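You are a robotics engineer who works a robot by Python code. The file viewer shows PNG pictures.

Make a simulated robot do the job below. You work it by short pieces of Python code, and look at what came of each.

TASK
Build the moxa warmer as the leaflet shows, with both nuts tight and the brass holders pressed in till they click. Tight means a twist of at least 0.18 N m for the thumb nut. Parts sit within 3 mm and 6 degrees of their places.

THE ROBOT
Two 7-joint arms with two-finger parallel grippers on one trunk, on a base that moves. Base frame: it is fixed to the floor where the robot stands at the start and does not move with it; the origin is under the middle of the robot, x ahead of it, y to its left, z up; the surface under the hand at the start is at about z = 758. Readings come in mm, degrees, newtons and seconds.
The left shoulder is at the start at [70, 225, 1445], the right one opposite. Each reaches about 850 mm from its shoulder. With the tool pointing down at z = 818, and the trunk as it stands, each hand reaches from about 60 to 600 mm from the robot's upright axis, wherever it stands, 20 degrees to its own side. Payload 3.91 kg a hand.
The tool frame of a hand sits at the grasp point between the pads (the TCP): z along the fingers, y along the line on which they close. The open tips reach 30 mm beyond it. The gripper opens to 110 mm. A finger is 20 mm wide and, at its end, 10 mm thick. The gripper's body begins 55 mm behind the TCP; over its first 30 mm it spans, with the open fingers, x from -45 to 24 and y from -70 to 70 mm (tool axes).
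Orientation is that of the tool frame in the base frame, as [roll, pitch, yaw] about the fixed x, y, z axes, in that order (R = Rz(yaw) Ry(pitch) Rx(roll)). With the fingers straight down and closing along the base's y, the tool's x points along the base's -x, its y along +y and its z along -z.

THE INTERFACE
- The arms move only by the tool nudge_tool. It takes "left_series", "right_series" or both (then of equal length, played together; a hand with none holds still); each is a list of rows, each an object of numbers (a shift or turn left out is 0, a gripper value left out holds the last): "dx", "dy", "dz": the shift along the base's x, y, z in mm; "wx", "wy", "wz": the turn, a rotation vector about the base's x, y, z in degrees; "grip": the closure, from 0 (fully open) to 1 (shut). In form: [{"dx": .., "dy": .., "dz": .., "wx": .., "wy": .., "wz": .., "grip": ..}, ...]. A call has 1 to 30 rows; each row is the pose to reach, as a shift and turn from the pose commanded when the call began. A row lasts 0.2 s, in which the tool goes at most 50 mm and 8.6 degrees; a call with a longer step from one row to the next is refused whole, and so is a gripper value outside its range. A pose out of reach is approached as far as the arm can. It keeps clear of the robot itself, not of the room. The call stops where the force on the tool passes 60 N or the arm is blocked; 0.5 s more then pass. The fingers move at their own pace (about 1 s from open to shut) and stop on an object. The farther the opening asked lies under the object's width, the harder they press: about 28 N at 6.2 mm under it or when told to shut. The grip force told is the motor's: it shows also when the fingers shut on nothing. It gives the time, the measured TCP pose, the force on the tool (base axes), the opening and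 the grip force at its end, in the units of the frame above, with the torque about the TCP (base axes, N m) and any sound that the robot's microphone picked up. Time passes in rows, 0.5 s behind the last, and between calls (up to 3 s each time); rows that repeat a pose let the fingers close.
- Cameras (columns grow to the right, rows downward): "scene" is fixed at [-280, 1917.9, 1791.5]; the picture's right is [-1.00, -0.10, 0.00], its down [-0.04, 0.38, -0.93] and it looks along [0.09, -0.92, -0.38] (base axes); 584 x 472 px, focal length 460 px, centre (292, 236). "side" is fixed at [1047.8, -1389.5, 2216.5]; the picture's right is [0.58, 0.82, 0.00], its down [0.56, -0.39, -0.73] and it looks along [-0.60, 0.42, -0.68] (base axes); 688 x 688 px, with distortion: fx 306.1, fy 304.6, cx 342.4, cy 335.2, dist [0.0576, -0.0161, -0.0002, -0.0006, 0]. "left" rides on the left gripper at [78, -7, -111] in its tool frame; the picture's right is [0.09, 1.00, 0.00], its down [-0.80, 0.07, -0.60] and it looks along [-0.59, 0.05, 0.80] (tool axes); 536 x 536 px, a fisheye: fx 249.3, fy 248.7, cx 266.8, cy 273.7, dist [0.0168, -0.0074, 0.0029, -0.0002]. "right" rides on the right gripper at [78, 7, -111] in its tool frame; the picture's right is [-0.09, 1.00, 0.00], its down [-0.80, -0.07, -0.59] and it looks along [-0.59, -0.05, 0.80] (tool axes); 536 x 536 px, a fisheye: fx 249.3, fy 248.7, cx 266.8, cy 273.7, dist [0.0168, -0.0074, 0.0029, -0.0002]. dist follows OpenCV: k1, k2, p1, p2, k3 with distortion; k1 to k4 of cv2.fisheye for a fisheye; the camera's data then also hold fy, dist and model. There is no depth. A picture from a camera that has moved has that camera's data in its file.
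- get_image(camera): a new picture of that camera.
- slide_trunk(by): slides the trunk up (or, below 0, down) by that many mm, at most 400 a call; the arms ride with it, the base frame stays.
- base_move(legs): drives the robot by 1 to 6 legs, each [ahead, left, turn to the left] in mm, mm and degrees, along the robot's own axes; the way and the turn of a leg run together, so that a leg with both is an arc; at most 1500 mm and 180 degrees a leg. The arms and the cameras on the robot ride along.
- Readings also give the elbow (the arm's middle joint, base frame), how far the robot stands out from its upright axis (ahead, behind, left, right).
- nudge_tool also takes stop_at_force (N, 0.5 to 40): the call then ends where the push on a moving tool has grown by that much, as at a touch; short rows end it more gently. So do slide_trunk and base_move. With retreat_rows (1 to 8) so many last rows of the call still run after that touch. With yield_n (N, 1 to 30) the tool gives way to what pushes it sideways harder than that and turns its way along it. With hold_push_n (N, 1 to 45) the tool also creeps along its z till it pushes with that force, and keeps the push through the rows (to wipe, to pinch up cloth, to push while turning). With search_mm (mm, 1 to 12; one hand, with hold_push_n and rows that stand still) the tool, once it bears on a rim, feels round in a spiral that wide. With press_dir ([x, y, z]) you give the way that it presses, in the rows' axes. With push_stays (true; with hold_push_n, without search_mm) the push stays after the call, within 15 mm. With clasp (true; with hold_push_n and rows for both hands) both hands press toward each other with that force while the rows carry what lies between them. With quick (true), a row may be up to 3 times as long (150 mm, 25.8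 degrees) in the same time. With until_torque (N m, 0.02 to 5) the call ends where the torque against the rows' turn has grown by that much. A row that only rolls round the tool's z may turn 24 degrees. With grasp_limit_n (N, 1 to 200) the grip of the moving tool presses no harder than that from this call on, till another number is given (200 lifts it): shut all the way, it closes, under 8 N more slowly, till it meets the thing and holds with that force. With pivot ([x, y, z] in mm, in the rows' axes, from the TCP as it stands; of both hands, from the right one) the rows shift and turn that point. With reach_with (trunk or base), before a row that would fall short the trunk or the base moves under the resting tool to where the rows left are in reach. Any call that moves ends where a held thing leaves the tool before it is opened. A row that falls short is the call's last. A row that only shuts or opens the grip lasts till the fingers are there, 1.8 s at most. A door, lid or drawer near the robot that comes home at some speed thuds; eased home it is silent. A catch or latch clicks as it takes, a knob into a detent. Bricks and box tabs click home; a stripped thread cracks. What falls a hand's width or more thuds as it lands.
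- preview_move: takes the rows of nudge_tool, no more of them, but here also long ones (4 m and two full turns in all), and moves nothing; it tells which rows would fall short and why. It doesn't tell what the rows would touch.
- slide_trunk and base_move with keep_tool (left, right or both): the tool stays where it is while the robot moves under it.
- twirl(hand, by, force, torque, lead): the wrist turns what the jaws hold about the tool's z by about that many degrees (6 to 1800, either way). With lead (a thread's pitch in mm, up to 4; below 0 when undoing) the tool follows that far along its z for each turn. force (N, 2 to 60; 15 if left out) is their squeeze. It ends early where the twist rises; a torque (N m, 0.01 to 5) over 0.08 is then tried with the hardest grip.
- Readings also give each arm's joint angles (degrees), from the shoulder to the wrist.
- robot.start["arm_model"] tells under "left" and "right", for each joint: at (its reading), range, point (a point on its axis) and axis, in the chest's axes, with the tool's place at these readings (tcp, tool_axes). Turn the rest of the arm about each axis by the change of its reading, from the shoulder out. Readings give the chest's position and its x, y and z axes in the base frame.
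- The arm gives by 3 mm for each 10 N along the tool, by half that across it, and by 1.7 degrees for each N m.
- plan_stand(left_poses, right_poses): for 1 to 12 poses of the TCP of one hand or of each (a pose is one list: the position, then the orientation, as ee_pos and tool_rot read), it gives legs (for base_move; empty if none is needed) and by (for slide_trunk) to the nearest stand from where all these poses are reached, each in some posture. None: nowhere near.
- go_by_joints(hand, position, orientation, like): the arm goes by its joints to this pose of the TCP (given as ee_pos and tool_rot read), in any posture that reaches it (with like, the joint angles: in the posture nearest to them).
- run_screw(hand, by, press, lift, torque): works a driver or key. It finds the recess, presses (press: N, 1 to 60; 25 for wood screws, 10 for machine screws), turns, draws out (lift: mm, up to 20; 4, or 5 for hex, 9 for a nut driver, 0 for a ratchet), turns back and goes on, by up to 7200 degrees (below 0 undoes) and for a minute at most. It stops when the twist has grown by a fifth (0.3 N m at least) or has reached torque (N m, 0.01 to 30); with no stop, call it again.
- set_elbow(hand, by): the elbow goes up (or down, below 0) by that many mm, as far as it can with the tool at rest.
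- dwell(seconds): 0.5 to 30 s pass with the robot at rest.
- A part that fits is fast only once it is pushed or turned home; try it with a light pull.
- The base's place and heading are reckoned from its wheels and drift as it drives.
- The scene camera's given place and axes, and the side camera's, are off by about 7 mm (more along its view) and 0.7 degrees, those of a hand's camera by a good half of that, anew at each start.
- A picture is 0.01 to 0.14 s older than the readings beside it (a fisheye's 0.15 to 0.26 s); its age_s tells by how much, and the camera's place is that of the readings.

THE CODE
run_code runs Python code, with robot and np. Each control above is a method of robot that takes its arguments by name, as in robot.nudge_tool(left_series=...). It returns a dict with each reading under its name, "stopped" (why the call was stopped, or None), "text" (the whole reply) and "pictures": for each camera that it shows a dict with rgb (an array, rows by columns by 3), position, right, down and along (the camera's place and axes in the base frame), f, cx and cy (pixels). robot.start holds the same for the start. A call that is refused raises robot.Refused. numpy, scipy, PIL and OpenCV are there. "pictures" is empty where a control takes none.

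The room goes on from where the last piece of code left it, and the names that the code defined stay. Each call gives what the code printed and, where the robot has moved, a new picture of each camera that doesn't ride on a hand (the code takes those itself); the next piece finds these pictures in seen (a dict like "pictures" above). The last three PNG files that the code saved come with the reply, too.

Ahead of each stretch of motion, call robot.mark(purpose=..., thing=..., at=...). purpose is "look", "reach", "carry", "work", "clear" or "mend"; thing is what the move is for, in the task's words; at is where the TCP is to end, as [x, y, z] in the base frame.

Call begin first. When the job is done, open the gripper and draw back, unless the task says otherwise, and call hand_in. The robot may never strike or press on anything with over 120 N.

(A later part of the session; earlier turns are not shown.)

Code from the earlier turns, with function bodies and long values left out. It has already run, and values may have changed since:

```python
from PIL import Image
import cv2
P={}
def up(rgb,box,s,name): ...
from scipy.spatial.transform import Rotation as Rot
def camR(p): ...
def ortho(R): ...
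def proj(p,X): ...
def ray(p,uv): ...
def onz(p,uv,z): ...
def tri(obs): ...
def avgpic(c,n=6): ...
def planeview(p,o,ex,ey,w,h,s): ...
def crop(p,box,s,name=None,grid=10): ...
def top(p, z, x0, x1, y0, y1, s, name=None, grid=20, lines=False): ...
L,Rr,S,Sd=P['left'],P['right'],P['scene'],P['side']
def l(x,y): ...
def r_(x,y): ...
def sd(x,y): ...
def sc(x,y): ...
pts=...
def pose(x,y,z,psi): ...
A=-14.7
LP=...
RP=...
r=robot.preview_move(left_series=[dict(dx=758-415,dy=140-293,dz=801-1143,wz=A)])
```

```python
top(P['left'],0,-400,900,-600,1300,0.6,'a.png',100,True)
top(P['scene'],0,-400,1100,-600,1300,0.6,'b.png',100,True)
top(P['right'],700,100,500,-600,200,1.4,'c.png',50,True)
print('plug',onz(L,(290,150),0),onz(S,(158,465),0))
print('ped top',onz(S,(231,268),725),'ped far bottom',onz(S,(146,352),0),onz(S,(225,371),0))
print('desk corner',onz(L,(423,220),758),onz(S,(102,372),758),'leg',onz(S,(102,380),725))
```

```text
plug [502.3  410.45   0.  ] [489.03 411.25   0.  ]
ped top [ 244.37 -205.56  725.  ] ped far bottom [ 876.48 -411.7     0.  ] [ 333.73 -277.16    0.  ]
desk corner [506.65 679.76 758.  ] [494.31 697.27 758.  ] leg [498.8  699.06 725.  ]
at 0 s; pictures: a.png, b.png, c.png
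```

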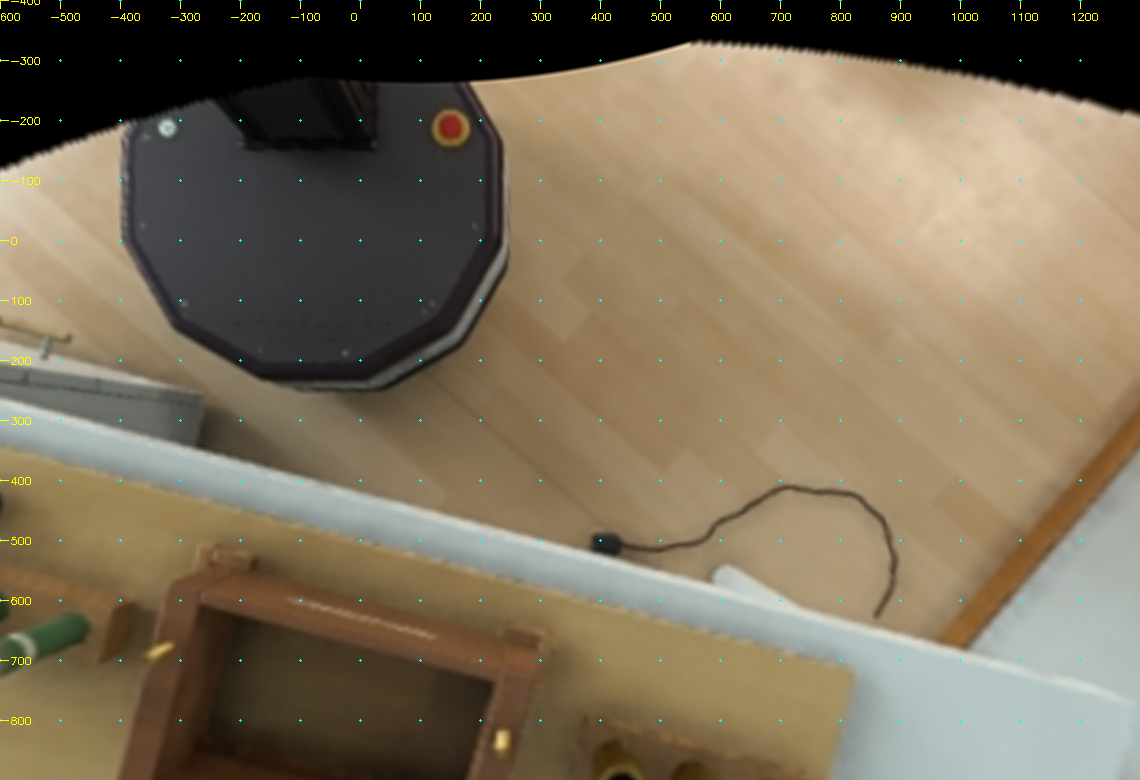

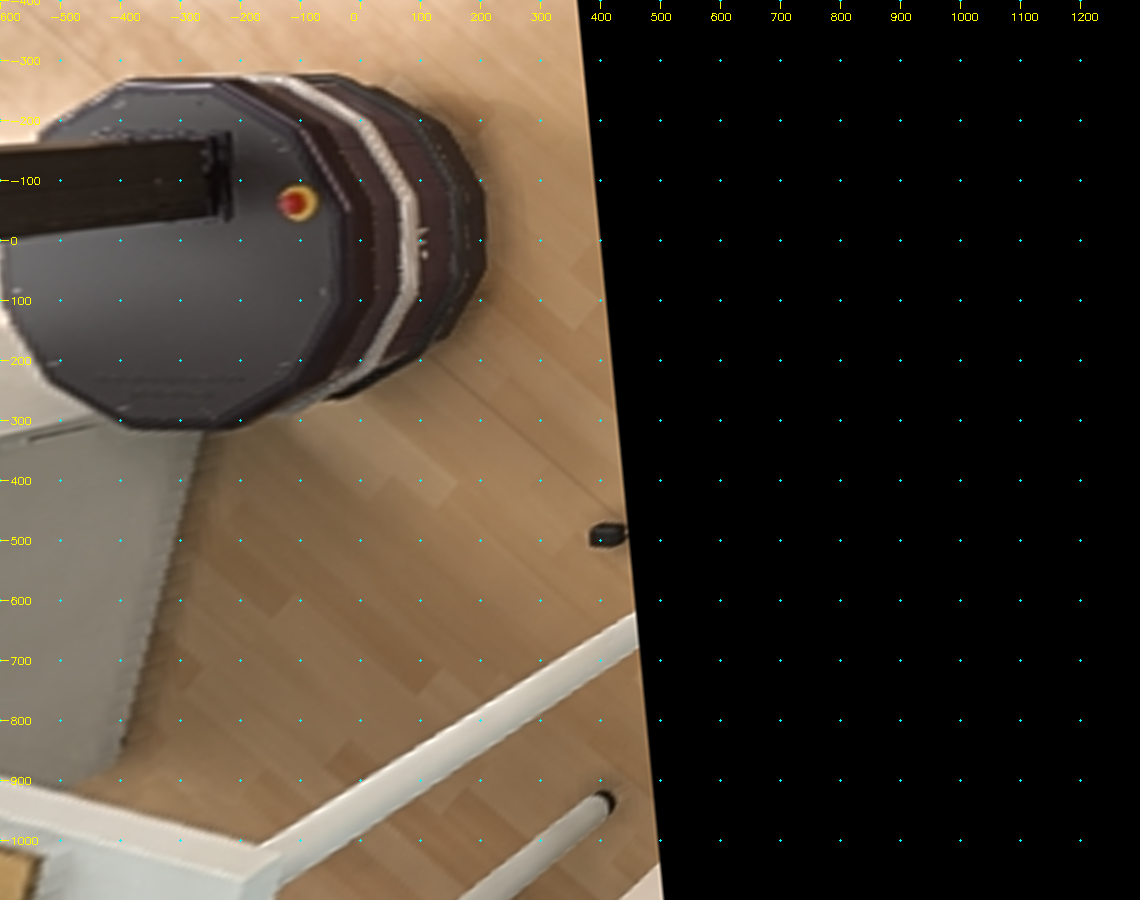

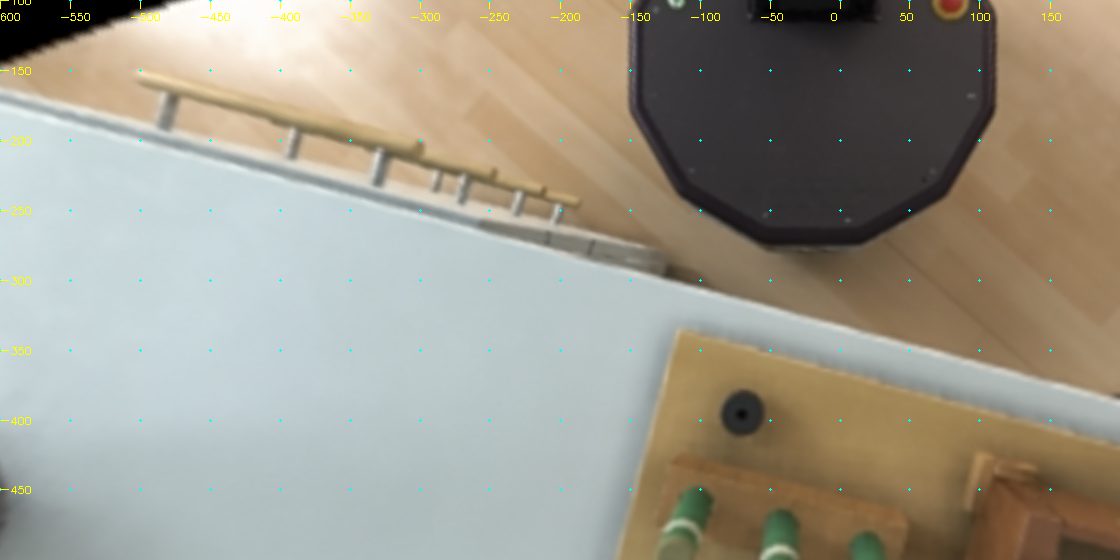

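```python
from scipy.optimize import least_squares
AM=robot.start['arm_model']
def fk(hand,q):
    m=AM[hand]; R=np.eye(3); t=np.zeros(3); pts=[]
    for i in range(7):
        a=np.array(m['axis'][i]); a=a/np.linalg.norm(a); p=np.array(m['point'][i])
        pts.append(R@p+t)
        th=np.radians(q[i]-m['at'][i]); K=np.array([[0,-a[2],a[1]],[a[2],0,-a[0]],[-a[1],a[0],0]])
        Ri=np.eye(3)+np.sin(th)*K+(1-np.cos(th))*K@K
        t=R@(p-Ri@p)+t; R=R@Ri
    return R@np.array(m['tcp'])+t, R@np.array(m['tool_axes']).T, np.array(pts)
def Rz(a): return Rot.from_euler('z',a,degrees=True).as_matrix()
R0=np.diag([-1.,1,-1])
def Rpsi(psi): return Rz(psi)@R0
def ik(hand,X,Rt,stand,q0,w=0.3):
    bx,by,h,tz=stand; Rb=Rz(h)
    Xc=Rb.T@(np.array(X,float)-np.array([bx,by,1445+tz])); Rc=Rb.T@Rt
    rg=np.array(AM[hand]['range']); mid=rg.mean(1); half=(rg[:,1]-rg[:,0])/2
    def f(q):
        p,R,_=fk(hand,q)
        return np.r_[p-Xc,200*Rot.from_matrix(R@Rc.T).as_rotvec(),w*5*((q-mid)/half)**3]
    s=least_squares(f,np.clip(q0,rg[:,0]+1,rg[:,1]-1),bounds=(rg[:,0],rg[:,1]),max_nfev=60)
    return s.x,np.linalg.norm(s.fun[:6]),np.min(np.minimum(s.x-rg[:,0],rg[:,1]-s.x)),Rb@fk(hand,s.x)[2][3]+np.array([bx,by,1445+tz])
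print(fk('left',[0,0,0,90,0,0,0])[0],fk('right',[0,0,0,90,0,0,0])[0])
print(fk('left',[0,0,0,90,0,90,0])[:2],fk('right',[0,0,0,90,0,-90,0])[:2])
for stand in [(170,220,-14.7,-150),(190,200,-14.7,-120)]:
  print(stand)
  for hand,PS,q0 in [('left',LP,[20,30,0,80,0,70,0]),('right',RP,[20,30,0,80,0,-70,0])]:
    for p in PS:
        q,e,mg,el=ik(hand,p[:3],Rpsi(p[5]-180),stand,np.array(q0,float))
        print(hand,p[:3],np.round(q),round(e,1),round(mg),np.round(el))
```

```text
[ 636.49  223.67 -317.44] [ 636.5  -226.53 -318.27]
(array([ 445.84,  223.38, -128.09]), array([[ 1., -0., -0.],
       [ 0.,  1., -0.],
       [ 0.,  0.,  1.]])) (array([ 447.  , -226.3 , -508.78]), array([[-1., -0.,  0.],
       [-0.,  1.,  0.],
       [-0.,  0., -1.]]))
(170, 220, -14.7, -150)
left [690, 290, 802] [  9.  -0.   2.  82. -29. -92.  27.] 0.0 23 [ 355.  401. 1003.]
left [690, 290, 920] [  12.    5.  -11.   99.   19. -111.   -9.] 0.0 4 [ 373.  419. 1007.]
left [498, 171, 820] [  73.   18. -114.  100.  -64.  -21.   81.] 0.0 20 [ 577.  420. 1205.]
left [498, 171, 930] [  98.   16. -119.  116.  -63.   -4.   97.] 0.0 21 [ 589.  407. 1327.]
left [758, 140, 801] [ 44.  -3. -21.  34. -45. -72.  61.] 0.0 20 [ 499.  340. 1095.]
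left [497, 269, 900] [ -15.   18.  -31.  128.   26. -107.   10.] 0.0 8 [ 254.  515. 1013.]
left [563, 433, 830] [ 24.  68. -55. 110. -69. -29. 120.] 0.0 15 [ 419.  667. 1185.]
left [500, 120, 900] [   4.    4.  -47.  108.   18. -109.   30.] 0.0 6 [324. 417. 997.]
right [645, 18, 818] [ 19.  -5. -12.  71. -37. -91. -40.] 0.0 18 [ 298.  -16. 1021.]
right [480, 175, 920] [   4.    4.  -53.  112.   15. -112.  -51.] 0.0 3 [207. -28. 996.]
right [480, 175, 880] [   2.    5.  -53.  107.   16. -106.  -53.] 0.0 9 [195. -29. 995.]
right [377, -63, 801] [-31.   5. -12. 118.  43. -87. -30.] 0.0 26 [  40.   -1. 1027.]
right [449, 86, 900] [  -7.   14.  -42.  122.   18. -108.   27.] 0.0 7 [ 139.  -69. 1001.]
right [425, -87, 880] [ -20.   12.  -11.  124.   33. -104.  -17.] 0.0 11 [  80.  -54. 1012.]
right [525, 215, 980] [   8.   -9.  -48.  106.    0. -115.  -12.] 15.4 0 [ 245.   30. 1006.]
(190, 200, -14.7, -120)
left [690, 290, 802] [  6.   3.   4.  81. -43. -86.  39.] 0.0 26 [ 366.  402. 1030.]
left [690, 290, 920] [   6.    5.  -10.  101.   22. -107.  -12.] 0.0 8 [ 365.  411. 1030.]
left [498, 171, 820] [  60.   23. -106.  100.  -66.  -31.   74.] 0.0 18 [ 572.  434. 1182.]
left [498, 171, 930] [  91.   18. -119.  118.  -63.  -12.   96.] 0.0 21 [ 611.  400. 1323.]
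left [758, 140, 801] [ 39.  -0. -24.  39. -47. -69.  64.] 0.0 23 [ 506.  339. 1105.]
left [497, 269, 900] [ -21.   21.  -32.  127.   34. -100.    3.] 0.0 15 [ 252.  516. 1055.]
left [563, 433, 830] [ 22.  71. -62. 110. -59. -28. 115.] 0.0 25 [ 431.  656. 1226.]
left [500, 120, 900] [  -2.    8.  -48.  110.   18. -104.   30.] 0.0 11 [ 322.  424. 1026.]
right [645, 18, 818] [ 18.  -3. -17.  69. -45. -86. -28.] 0.0 20 [ 311.  -46. 1047.]
right [480, 175, 920] [   2.    5.  -57.  110.   14. -107.  -47.] 0.0 8 [ 213.  -50. 1025.]
right [480, 175, 880] [  -0.    5.  -56.  105.   15. -101.  -48.] 0.0 14 [ 203.  -49. 1025.]
right [377, -63, 801] [-33.  10.   1. 115. -49. -78.  53.] 0.0 29 [  46.  -52. 1065.]
right [449, 86, 900] [  -9.   16.  -47.  120.   20. -103.   30.] 0.0 12 [ 147.  -96. 1035.]
right [425, -87, 880] [-25.  13. -15. 123.  39. -98. -19.] 0.0 17 [  79.  -68. 1050.]
right [525, 215, 980] [   7.   -9.  -52.  104.    1. -115.   -9.] 0.5 0 [ 260.   11. 1035.]
at 0 s; pictures: none, as the robot has not moved
```

```python
def show(r):
    print(r['text'])
v=Rz(7.35)@np.array([215,195,0.])
robot.mark(purpose='reach',thing='mesh of the moxa warmer',at=[690,373,1033])
r=robot.base_move(legs=[[float(v[0]),float(v[1]),-14.7]]); print(r['stopped'],r['robot x, y, heading'])
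H=[]
def snap(c,n=4,st=None):
    p=avgpic(c,n); p['cam']=c; p['st']=st if st is not None else ST; H.append(p); return p
ST=r
L1=snap('left'); R1=snap('right')
if r['stopped'] is None:
    ST=r=robot.slide_trunk(by=-110); show(r)
    L2=snap('left'); R2=snap('right')
    crop(L2,(0,0,536,340),2.2,'a.png',50); crop(R2,(0,0,536,340),2.2,'b.png',50)
```

```text
None [212.0, 194.5, -15.0]
time: 4.5
left_ee_pos: [694.5, 370.0, 1032.9]
left_tool_rot: [-179.9, -0.1, 164.9]
left_wrist_force: [-0.8, 0.6, -0.4]
left_wrist_torque: [0.01, -0.01, -0.02]
left_finger_gap: 109.9
left_finger_force: 0.1
left_joint angles: [-44.8, 133.7, 22.7, 118.1, -49.7, 12.6, 148.4]
left_elbow: [556.7, 552.7, 1472.7]
right_ee_pos: [565.7, 60.9, 961.6]
right_tool_rot: [-179.9, -0.1, 164.8]
right_wrist_force: [0.4, 0.4, -0.6]
right_wrist_torque: [-0.01, 0.02, 0.0]
right_finger_gap: 110.2
right_finger_force: 0.1
right_joint angles: [-0.9, 1.3, -32.3, 113.8, 1.4, -112.3, 31.0]
right_elbow: [238.7, -40.1, 1034.2]
trunk travel left (down, up): [-830.0, 110.0]
robot x, y, heading: [211.9, 194.5, -15.0]
stands out: [467.0, 265.0, 519.0, 291.0]
chest position: [220.8, 196.9, 1334.5]
chest axes: [[0.965, -0.2624, -0.0029], [0.2624, 0.965, -0.0013], [0.0031, 0.0005, 1.0]]
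at 4 s; pictures: scene, side, a.png, b.png
```

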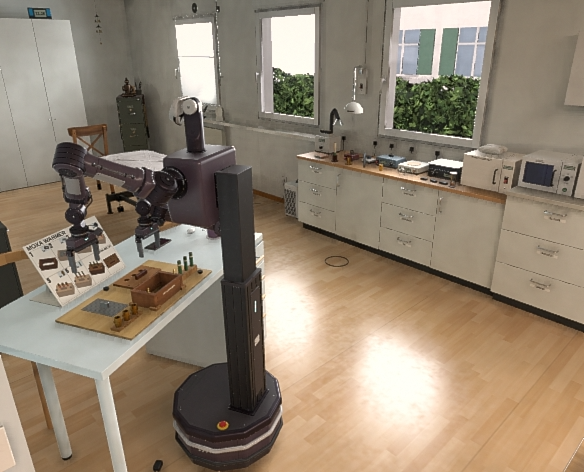

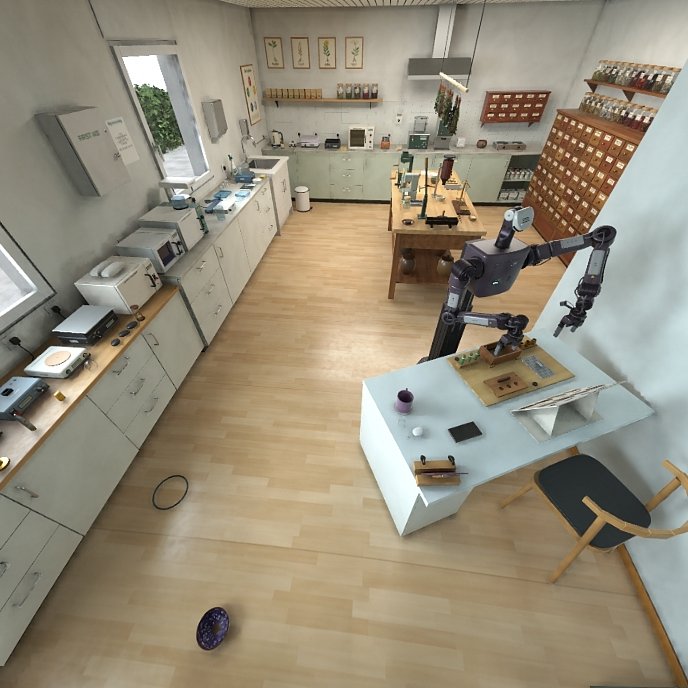

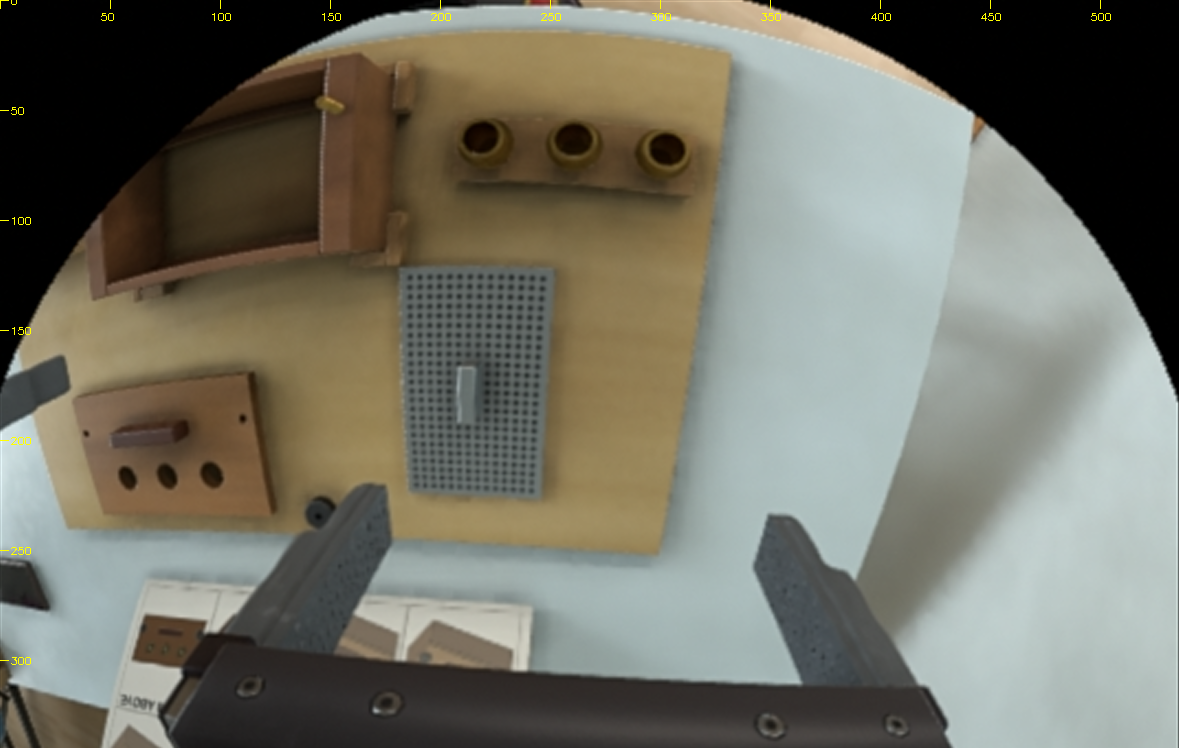

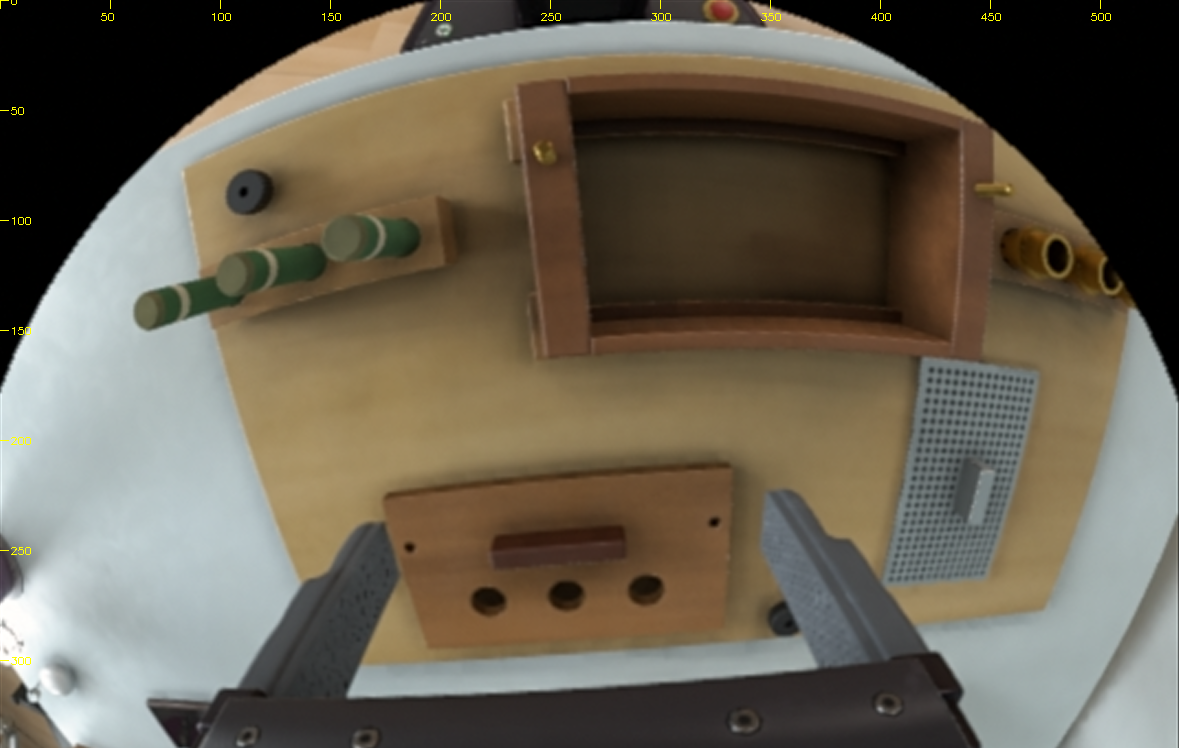

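```python
BL=onz(L2,(533/2.2,606/2.2),761); BR=onz(L2,(146/2.2,579/2.2),761); print(BL,BR)
ex=(BR-BL)/np.linalg.norm(BR-BL); uu=np.array([-ex[1],ex[0],0]); print(ex,uu,np.linalg.norm(BR-BL))
upv=uu*0.5+np.array([0,0,0.866])
TL=BL+upv*300
Image.fromarray(planeview(L1,TL-10*ex,ex,-upv,440,310,2.6)).save('a.png')
src=np.float32([[15+63/9,205+374/9],[15+712/9,205+90/9],[15+993/9,205+548/9],[15+420/9,205+918/9]])
Hm=cv2.getPerspectiveTransform(src,np.float32([[0,0],[1100,0],[1100,780],[0,780]]))
Image.fromarray(cv2.warpPerspective(S['rgb'],Hm,(1100,780),flags=cv2.INTER_LANCZOS4)).save('b.png')
```

```text
[890.13 283.51 761.  ] [ 780.98 -125.5   761.  ]
[-0.26 -0.97  0.  ] [ 0.97 -0.26  0.  ] 423.32654584249997
at 4 s; pictures: a.png, b.png
```

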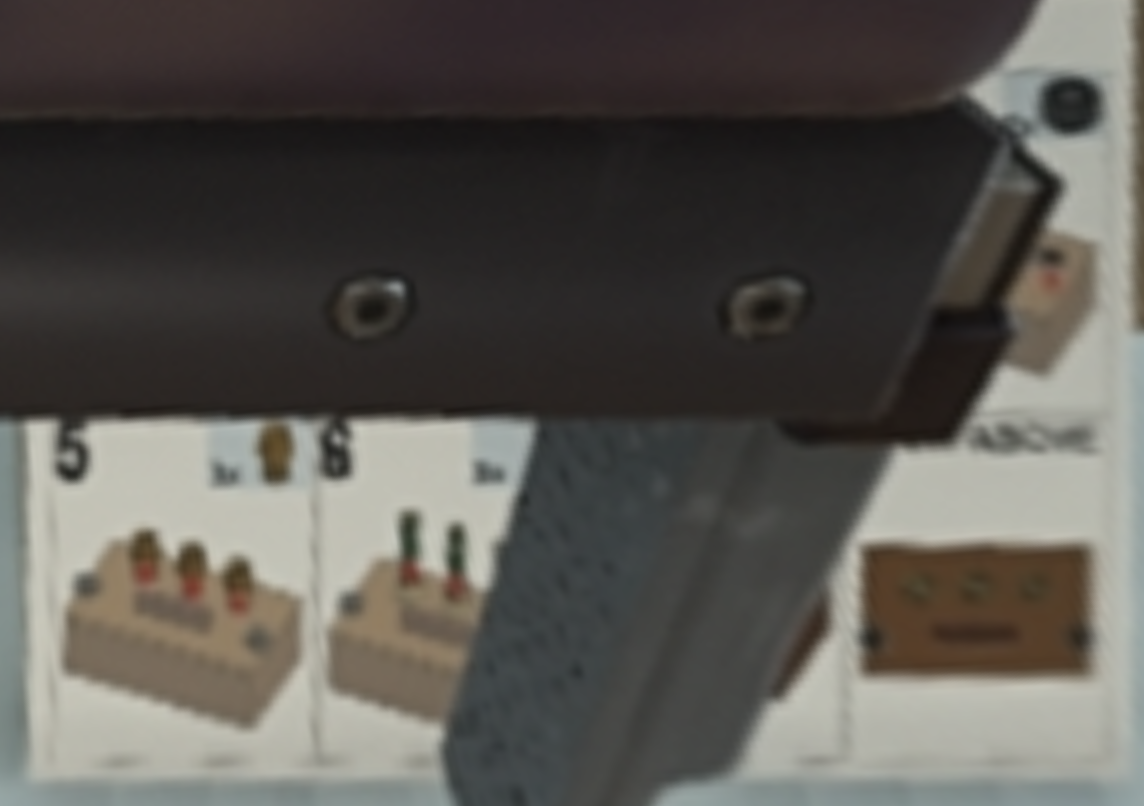

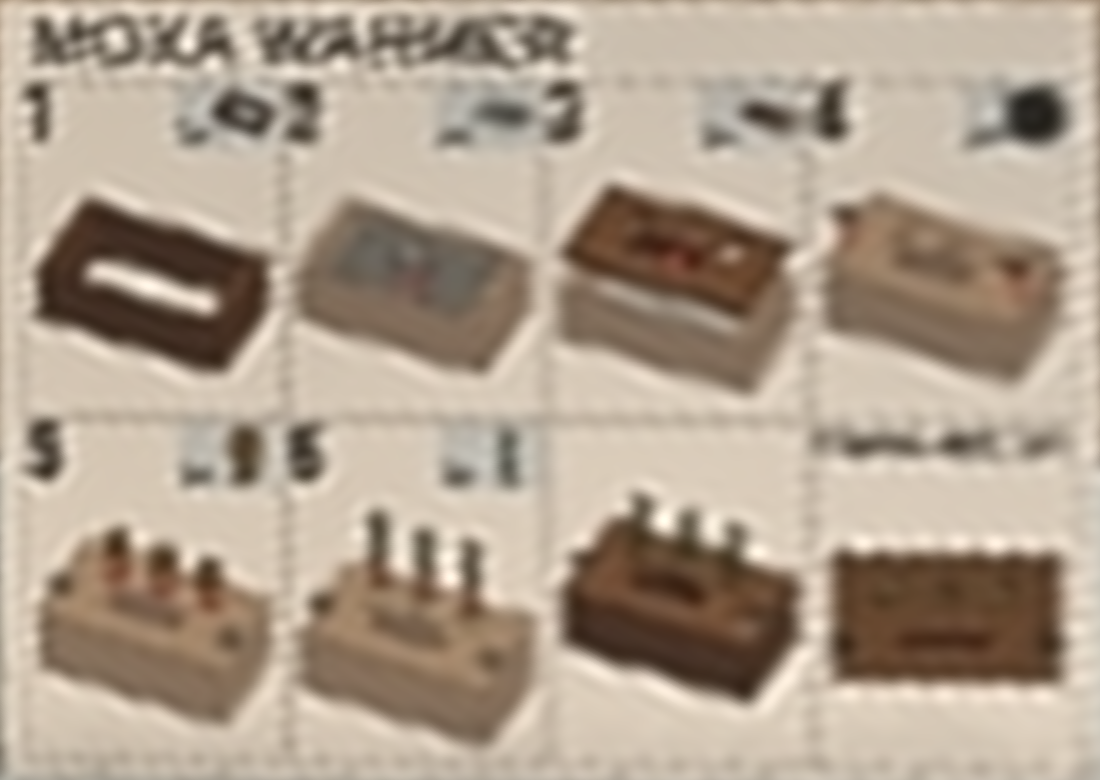

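```python
A=-15.0
O=np.array([498,162,0.]); RB=Rz(A); U=RB[:,0]; V=RB[:,1]
def W(u,v,z): return O+U*u+V*v+np.array([0,0,z])
def B(X): return (np.asarray(X,float)-O)@RB
def topb(p,z,u0,u1,v0,v1,s,name=None,grid=10,dots=False,gain=1.0):
    im=planeview(p,W(u0,v0,z),V,U,v1-v0,u1-u0,s)
    im=np.clip(im*float(gain),0,255).astype(np.uint8)
    for y in range(int(np.ceil(v0/grid))*grid,int(v1),grid):
        X=int((y-v0)*s); cv2.line(im,(X,0),(X,8),(255,255,0),1); cv2.putText(im,str(y),(X-10,20),0,0.35,(255,255,0),1)
        for x in range(int(np.ceil(u0/grid))*grid,int(u1),grid):
            if dots: cv2.circle(im,(X,int((x-u0)*s)),1,(0,255,255),-1)
    for x in range(int(np.ceil(u0/grid))*grid,int(u1),grid):
        Y=int((x-u0)*s); cv2.line(im,(0,Y),(8,Y),(255,255,0),1); cv2.putText(im,str(x),(10,Y+4),0,0.35,(255,255,0),1)
    if name: Image.fromarray(im).save(name)
    return im
topb(R2,841,-80,80,-130,130,5,'a.png',gain=1.6)
topb(L2,771,50,270,80,260,5,'b.png',gain=1.4)
topb(R2,782,100,270,-230,70,4.4,'c.png',gain=1.4)
```

```text
at 4 s; pictures: a.png, b.png, c.png
```

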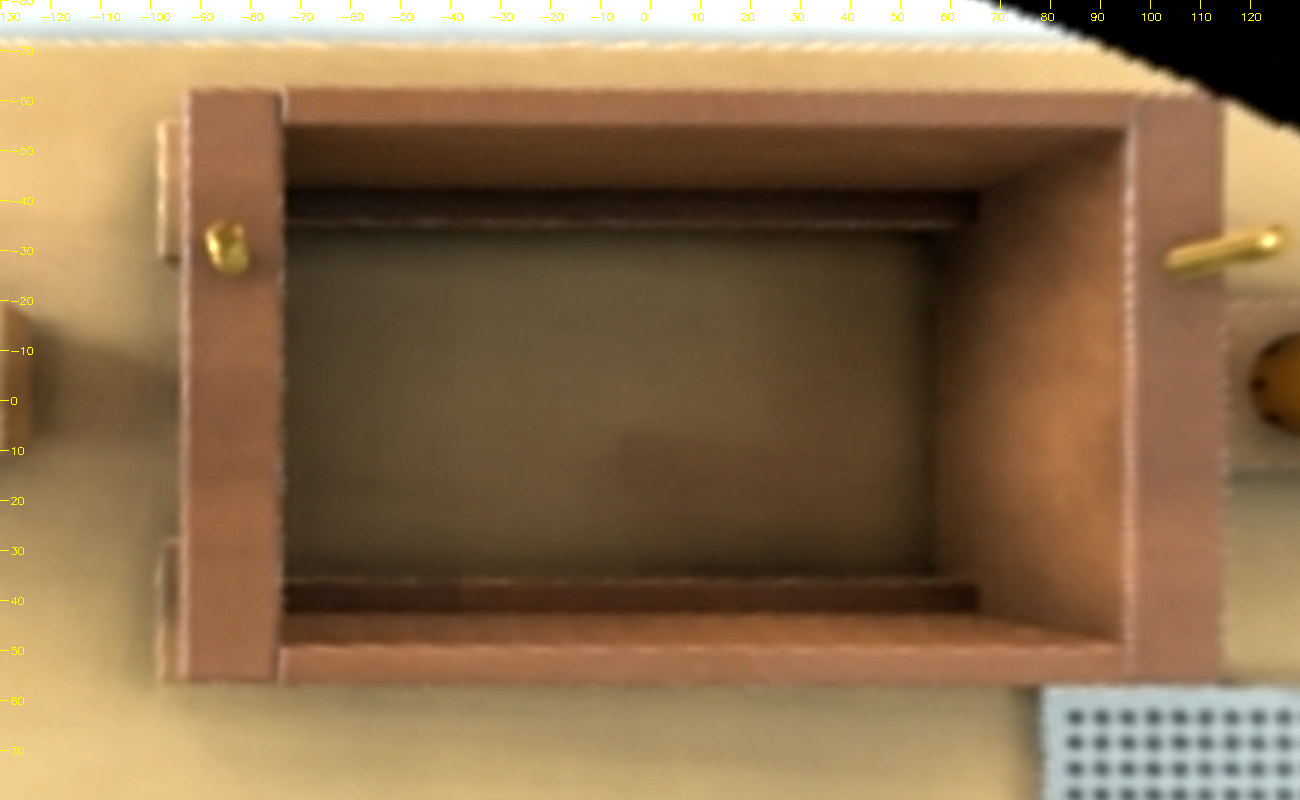

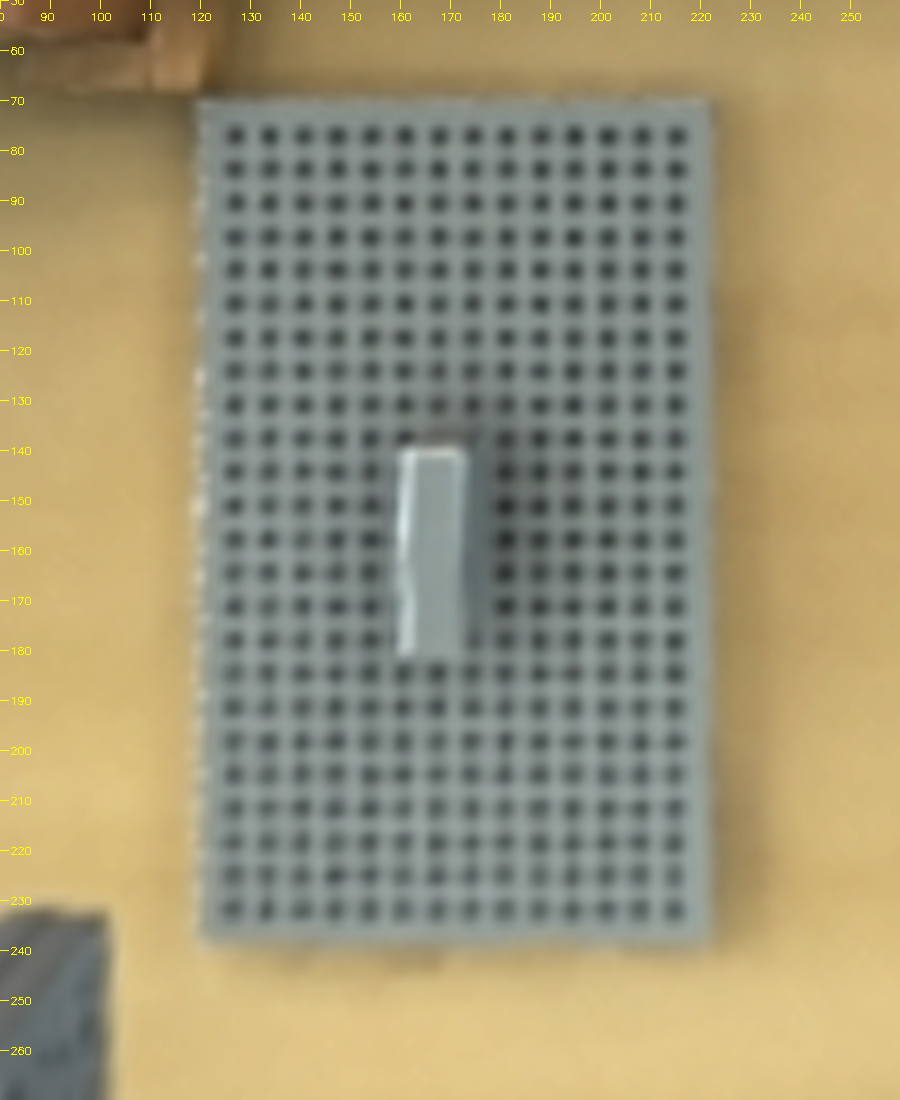

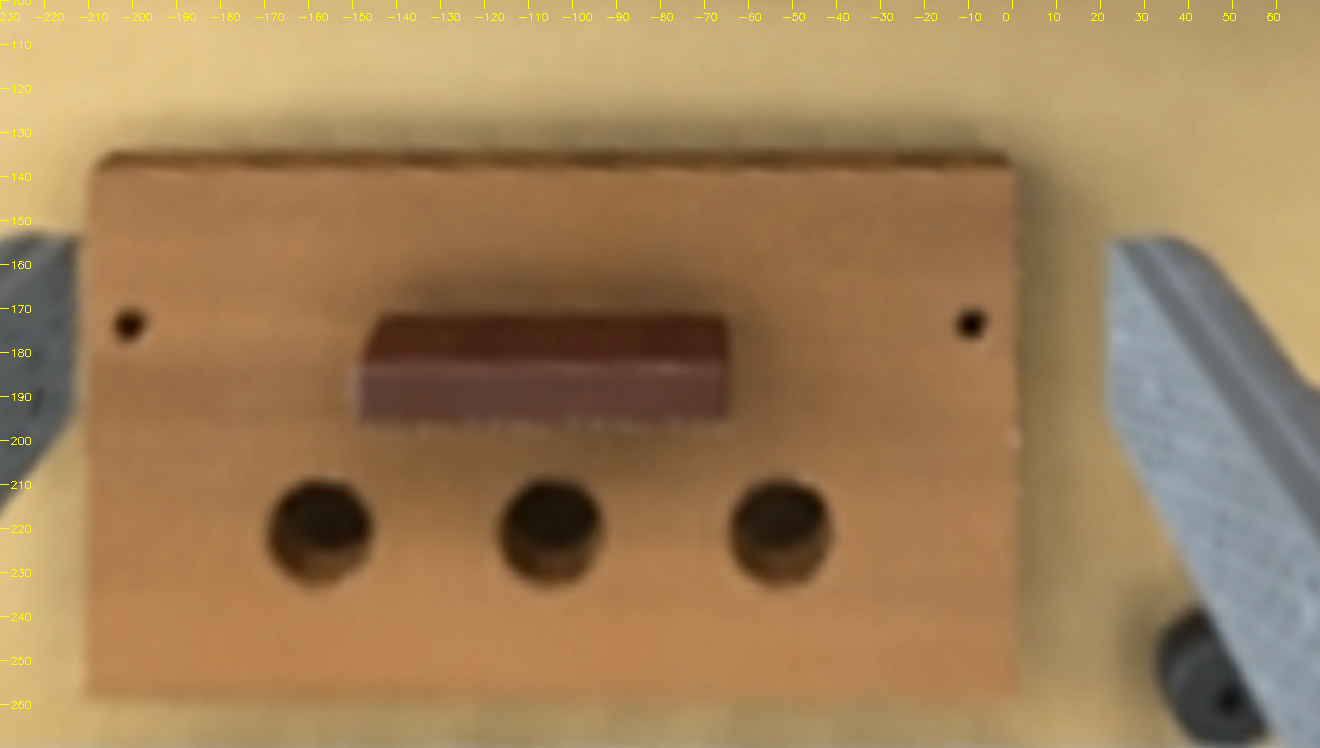

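```python
a=crop(L2,(90,200,200,340),5); b=crop(L2,(320,200,430,340),5); Image.fromarray(np.clip(np.hstack([a,b])*1.6,0,255).astype(np.uint8)).save('a.png')
a=crop(R2,(90,210,200,350),5); b=crop(R2,(320,210,430,350),5); Image.fromarray(np.clip(np.hstack([a,b])*1.4,0,255).astype(np.uint8)).save('b.png')
def toolT(st,h): return np.array(st[h+'_ee_pos'],float),Rot.from_euler('xyz',st[h+'_tool_rot'],degrees=True).as_matrix()
L['cam']='left';Rr['cam']='right';L['st']=robot.start;Rr['st']=robot.start
for p in [L,L1,L2,Rr,R1,R2]:
    t,R=toolT(p['st'],p['cam']); print(p['cam'],R.T@(p['position']-t),np.round(ortho(camR(p))@R,4).tolist())
t,R=toolT(ST,'left')
for X in [(10,-55,30),(-10,-55,30),(10,55,30),(-10,55,30),(10,-65,30),(10,65,30)]:
    print(X,proj(L2,t+R@np.array(X)))
topb(L2,820,-40,50,130,330,6,'c.png',gain=2)
```

```text
left [  77.49   -9.29 -111.25] [[0.0874, 0.9962, -0.0006], [-0.8006, 0.0699, -0.5951], [-0.5928, 0.0525, 0.8036]]
left [  79.9    -9.53 -111.81] [[0.0872, 0.9962, 0.0015], [-0.8001, 0.0709, -0.5956], [-0.5934, 0.0507, 0.8033]]
left [  78.3    -9.77 -110.65] [[0.0847, 0.9964, -0.001], [-0.8008, 0.0674, -0.5951], [-0.5929, 0.0512, 0.8036]]
right [  78.1     7.1  -111.96] [[-0.0868, 0.9962, 0.0016], [-0.8001, -0.0687, -0.596], [-0.5936, -0.053, 0.803]]
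right [  77.2     7.12 -111.54] [[-0.0879, 0.9961, 0.0012], [-0.8001, -0.0699, -0.5957], [-0.5934, -0.0533, 0.8032]]
right [  78.42    7.77 -111.78] [[-0.0866, 0.9962, -0.0002], [-0.8008, -0.0697, -0.5949], [-0.5927, -0.0513, 0.8038]]
(10, -55, 30) [186.61 223.4 ]
(-10, -55, 30) [188.99 250.05]
(10, 55, 30) [355.52 236.48]
(-10, 55, 30) [348.   261.42]
(10, -65, 30) [171.99 222.9 ]
(10, 65, 30) [368.88 238.1 ]
at 4 s; pictures: a.png, b.png, c.png
```

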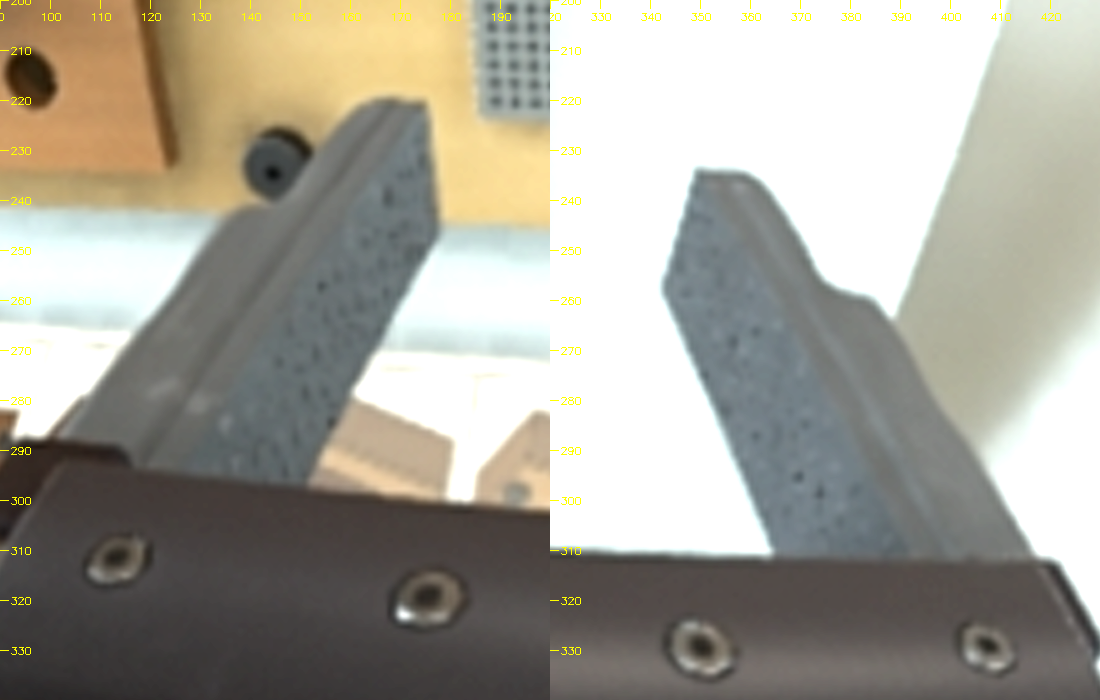

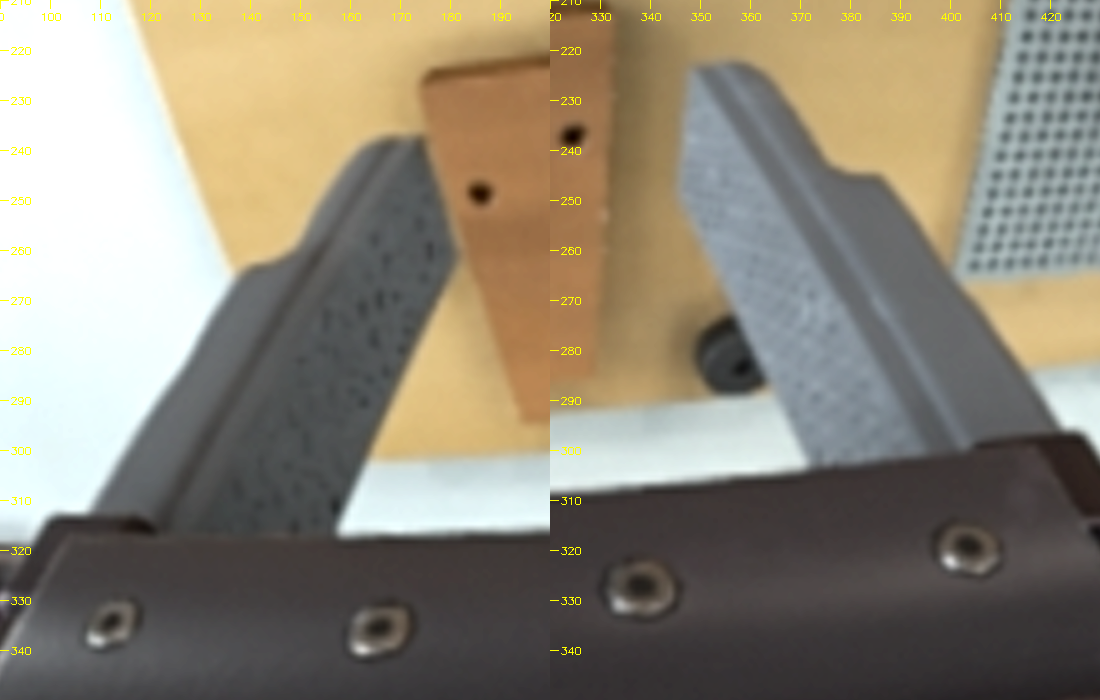

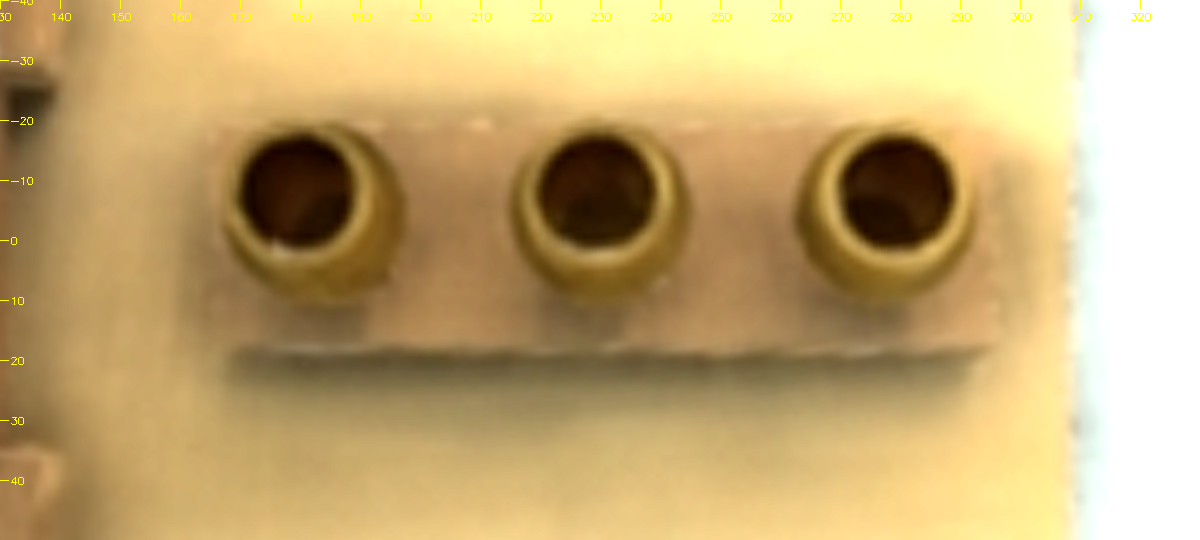

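```python
NOM={'left':(np.array([78.2,-6.8,-111.4]),ortho(np.array([[0.0872,0.9962,0],[-0.8003,0.0700,-0.5955],[-0.5932,0.0519,0.8034]]))),
     'right':(np.array([78.2,6.8,-111.4]),ortho(np.array([[-0.0872,0.9962,0],[-0.8003,-0.0700,-0.5955],[-0.5932,-0.0519,0.8034]])))}
def rv(a):
    return cv2.Rodrigues(np.radians(np.asarray(a,float)))[0]
PAR={};PRI={}
def par(n,v,s): PAR[n]=np.array(v,float).ravel().copy(); PRI[n]=(PAR[n].copy(),np.ones(PAR[n].size)*np.array(s,float))
for h in ['left','right']: par('m_'+h,np.zeros(6),[3,3,3,.4,.4,.4])
par('drift',[0,0,0],[5,5,.5])
PICS={}
def addpic(n,p,s=(.6,.08)):
    p['name']=n; PICS[n]=p; p['T']=toolT(p['st'],p['cam']); par('d_'+n,np.zeros(6),[s[0]]*3+[s[1]]*3); return p
for n,p in dict(L0=L,R0=Rr,L1=L1,R1=R1,L2=L2,R2=R2).items(): addpic(n,p)
def toolof(p,Q=None):
    Q=Q or PAR; t,R=p['T']; d=Q['d_'+p['name']]; t=t+d[:3]; R=rv(d[3:])@R
    if p['name'] in('L0','R0'):
        D=rv([0,0,Q['drift'][2]]); t=D@(t-O)+O+np.r_[Q['drift'][:2],0]; R=D@R
    return t,R
def mount(h,Q=None):
    Q=Q or PAR; m=Q['m_'+h]; return NOM[h][0]+m[:3], NOM[h][1]@rv(m[3:]).T
def cam(p,Q=None,intool=False):
    c,M=mount(p['cam'],Q)
    if not intool:
        t,R=toolof(p,Q); c=t+R@c; M=M@R.T
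    q=dict(p); q.update(position=c,right=M[0],down=M[1],along=M[2]); return q
OBS={}
def obs(key,pn,fn,uv,sig,nrm=None,intool=False): OBS[(key,pn)]=(pn,fn,np.array(uv,float).reshape(-1,2),sig,nrm,intool)
def resid(Q,keys,split=False):
    C={}; out=[]
    for k in keys:
        pn,fn,uv,sig,nrm,it=OBS[k]
        if (pn,it) not in C: C[(pn,it)]=cam(PICS[pn],Q,it)
        e=proj(C[(pn,it)],np.reshape(fn(Q),(-1,3)))-uv
        e=(e*nrm).sum(1) if nrm is not None else e.ravel()
        out.append(e if split else e/sig)
    return out
def solve(free=None,keys=None,verbose=False,it=8):
    free=list(free or PAR); keys=list(keys or OBS); sz=np.cumsum([0]+[PAR[n].size for n in free])
    def un(x):
        Q=dict(PAR); Q.update({n:x[sz[i]:sz[i+1]] for i,n in enumerate(free)}); return Q
    x=np.concatenate([PAR[n] for n in free]); x0=np.concatenate([PRI[n][0] for n in free]); s0=np.concatenate([PRI[n][1] for n in free])
    f=lambda x: np.concatenate(resid(un(x),keys))
    for i in range(it):
        e=f(x)
        if i in(0,2): J=np.stack([(f(x+1e-3*np.eye(len(x))[j])-e)/1e-3 for j in range(len(x))],1)
        w=1/np.sqrt(1+(e/1.5)**2)
        Hs=J.T@(J*w[:,None])+np.diag(1/s0**2); x=x-np.linalg.solve(Hs,J.T@(w*e)+(x-x0)/s0**2)
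    PAR.update({n:v.copy() for n,v in un(x).items()}); sd_=np.sqrt(np.diag(np.linalg.inv(Hs)))
    global SD; SD={n:sd_[sz[i]:sz[i+1]] for i,n in enumerate(free)}
    if verbose:
        for k,e in zip(keys,resid(PAR,keys,True)): print(k,len(e),'rms %.2f mean %.2f'%(np.sqrt(np.mean(e**2)),e.mean()))
def pp(*ns):
    for n in ns: print(n,PAR[n],'+-',SD.get(n))
par('pad',[10,27,55],[1,4,.2]); par('scr',[24,25,-62,24,50,-62],10)
padf=lambda Q:[(a*Q['pad'][0],b*Q['pad'][2],Q['pad'][1]) for a,b in[(1,-1),(-1,-1),(1,1),(-1,1)]]
scrf=lambda Q:[Q['scr'][3:]*[1,-1,1],Q['scr'][:3]*[1,-1,1],Q['scr'][:3],Q['scr'][3:]]
obs('pad','L2',padf,[(175,220.3),(177.8,246.5),(349.3,233.7),(342.4,257.8)],.4,intool=True)
obs('pad','R2',padf,[(174.5,237.3),(181.8,261.3),(348,222.6),(346,249.5)],.4,intool=True)
obs('scr','L2',scrf,[(90+117/5,200+559/5),(90+428/5,200+597/5),(320+151/5,200+646/5),(320+438/5,200+646/5)],.4,intool=True)
obs('scr','R2',scrf,[(90+112/5,210+623/5),(90+379/5,210+628/5),(320+90/5,210+586/5),(320+418/5,210+547/5)],.4,intool=True)
def pt(name,lst,sig=.6):
    X,e=tri([(cam(PICS[pn]),uv) for pn,uv in lst]); par('p_'+name,X,100)
    for pn,uv in lst: obs('p_'+name,pn,lambda Q,n=name:Q['p_'+n],uv,sig)
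l0=lambda x,y:('L0',(60+x/4,110+y/4)); r0=lambda x,y:('R0',(200+x/4,130+y/4))
l2=lambda x,y:('L2',(x/2.2,y/2.2)); r2=lambda x,y:('R2',(x/2.2,y/2.2))
def tv(pn,u,v,z): return (pn,proj(PICS[pn],W(u,v,z)))
pt('c1',[l0(100,45),r0(97,39),r2(184,171)]); pt('c2',[l0(1197,359),r0(1171,360),l2(731,54)]); pt('c3',[l0(95,603),r0(43,721),l2(68,527)]); pt('c4',[l2(660,554),r2(1046,608)])
pt('n1',[l0(143,126),r0(207,150),r2(244,191)]); pt('n2',[l0(546,727),('L2',(90+273/5,200+173/5)),tv('R2',259,50,782)])
pt('s1',[l0(28,261),r0(139,346),r2(149,311)]);pt('s2',[l0(105,277),r0(283,367),r2(233,274)]);pt('s3',[l0(189,297),r0(424,391),r2(344,238)])
pt('h1',[l0(902,457),r0(1021,485),r2(1057,256),tv('L2',-8,179.7,820)]);pt('h2',[l0(995,490),r0(1076,501),tv('L2',-8.1,229.5,820)]);pt('h3',[l0(1084,521),r0(1123,517),tv('L2',-8.2,279.3,820)])
pt('lh1',[l0(197,520),r0(234,620),l2(86,433),tv('R2',174,-200.6,782)]);pt('lh2',[l0(479,601),r0(577,662),l2(243,418),tv('R2',173.6,-9.3,782)])
pt('lb1',[l2(127,477),tv('R2',221,-157.4,782)]);pt('lb2',[l2(167,476),tv('R2',221,-104.8,782)]);pt('lb3',[l2(212,474),tv('R2',221,-52.5,782)])
pt('m1',[l0(912,566),r0(960,563),r2(1039,371),tv('L2',70,222,771)]);pt('m2',[l0(670,728),r2(884,585),tv('L2',238,120,771)]);pt('m3',[l0(819,769),r2(989,579),tv('L2',238,222,771)])
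pt('b1',[l0(324,429),r0(531,523),r2(541,357),l2(92,300)]);pt('b2',[l0(727,544),r0(897,586),r2(981,360),l2(351,253)]);pt('b3',[l0(808,322),r0(1003,385),l2(358,54)])
import time; t=time.time(); solve(); print(time.time()-t)
pp('m_left','m_right','drift','pad','scr',*['d_'+n for n in PICS])
for n in PAR:
    if n.startswith('p_'): print(n,B(PAR[n]),SD[n])
e=np.concatenate(resid(PAR,list(OBS),True)); print(e.std(),np.abs(e).max())
```

```text
0.7730798721313477
m_left [-3.18  2.68  0.06 -0.21 -0.21 -0.  ] +- [0.54 0.21 1.81 0.07 0.19 0.09]
m_right [-1.81  2.91  1.26 -0.22 -0.28 -0.07] +- [0.54 0.4  1.81 0.11 0.19 0.1 ]
drift [-1.3  -1.98 -0.23] +- [1.29 0.94 0.13]
pad [ 9.5  25.77 55.05] +- [0.11 1.87 0.2 ]
scr [ 22.37  25.39 -65.32  22.49  46.14 -65.51] +- [1.37 0.67 2.11 1.27 1.12 2.06]
d_L0 [ 0.26  0.18  0.4   0.03 -0.04  0.01] +- [0.54 0.57 0.53 0.07 0.07 0.07]
d_R0 [-0.28 -0.21 -0.15 -0.01  0.02  0.01] +- [0.54 0.57 0.56 0.07 0.07 0.07]
d_L1 [0. 0. 0. 0. 0. 0.] +- [0.6  0.6  0.6  0.08 0.08 0.08]
d_R1 [0. 0. 0. 0. 0. 0.] +- [0.6  0.6  0.6  0.08 0.08 0.08]
d_L2 [-0.57 -0.25  0.17 -0.06  0.04 -0.03] +- [0.53 0.55 0.53 0.07 0.08 0.07]
d_R2 [ 0.58  0.28 -0.42 -0.01 -0.01 -0.01] +- [0.53 0.55 0.51 0.08 0.08 0.07]
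p_c1 [ -93.53 -297.27  763.36] [1.29 1.57 3.01]
p_c2 [-93.38 325.43 764.22] [1.33 1.37 3.04]
p_c3 [ 286.88 -297.21  767.06] [2.12 2.7  3.28]
p_c4 [285.41 326.29 769.23] [2.62 1.39 3.5 ]
p_n1 [ -57.57 -244.99  783.5 ] [1.13 1.36 2.83]
p_n2 [259.68  51.54 785.56] [1.74 1.06 2.77]
p_s1 [  -4.46 -256.84  865.18] [0.97 1.39 2.42]
p_s2 [  -4.74 -206.83  865.7 ] [0.9  1.17 2.4 ]
p_s3 [  -4.41 -156.14  865.34] [0.84 0.97 2.4 ]
p_h1 [ -3.84 185.1  818.31] [0.97 0.8  2.31]
p_h2 [ -4.25 235.13 819.03] [1.08 0.88 2.64]
p_h3 [ -4.36 285.24 819.04] [1.1  1.03 2.75]
p_lh1 [ 178.73 -197.41  780.24] [1.41 1.72 2.86]
p_lh2 [177.91  -5.72 780.73] [1.36 0.95 2.59]
p_lb1 [ 224.97 -153.79  781.1 ] [1.8  2.06 3.33]
p_lb2 [ 225.68 -101.37  780.46] [1.73 1.59 3.09]
p_lb3 [225.5  -48.89 780.39] [1.67 1.29 2.91]
p_m1 [ 74.57 227.68 772.18] [1.21 0.94 2.61]
p_m2 [240.32 127.6  775.49] [1.71 0.96 2.79]
p_m3 [240.54 228.63 776.59] [1.88 0.99 2.95]
p_b1 [ 60.11 -91.33 837.17] [0.88 0.95 2.44]
p_b2 [ 60.37 119.05 837.89] [0.95 0.76 2.23]
p_b3 [-57.64 118.01 836.97] [1.04 0.82 2.41]
0.30453034193760037 2.0520830147158335
at 4 s; pictures: none, as the robot has not moved
```

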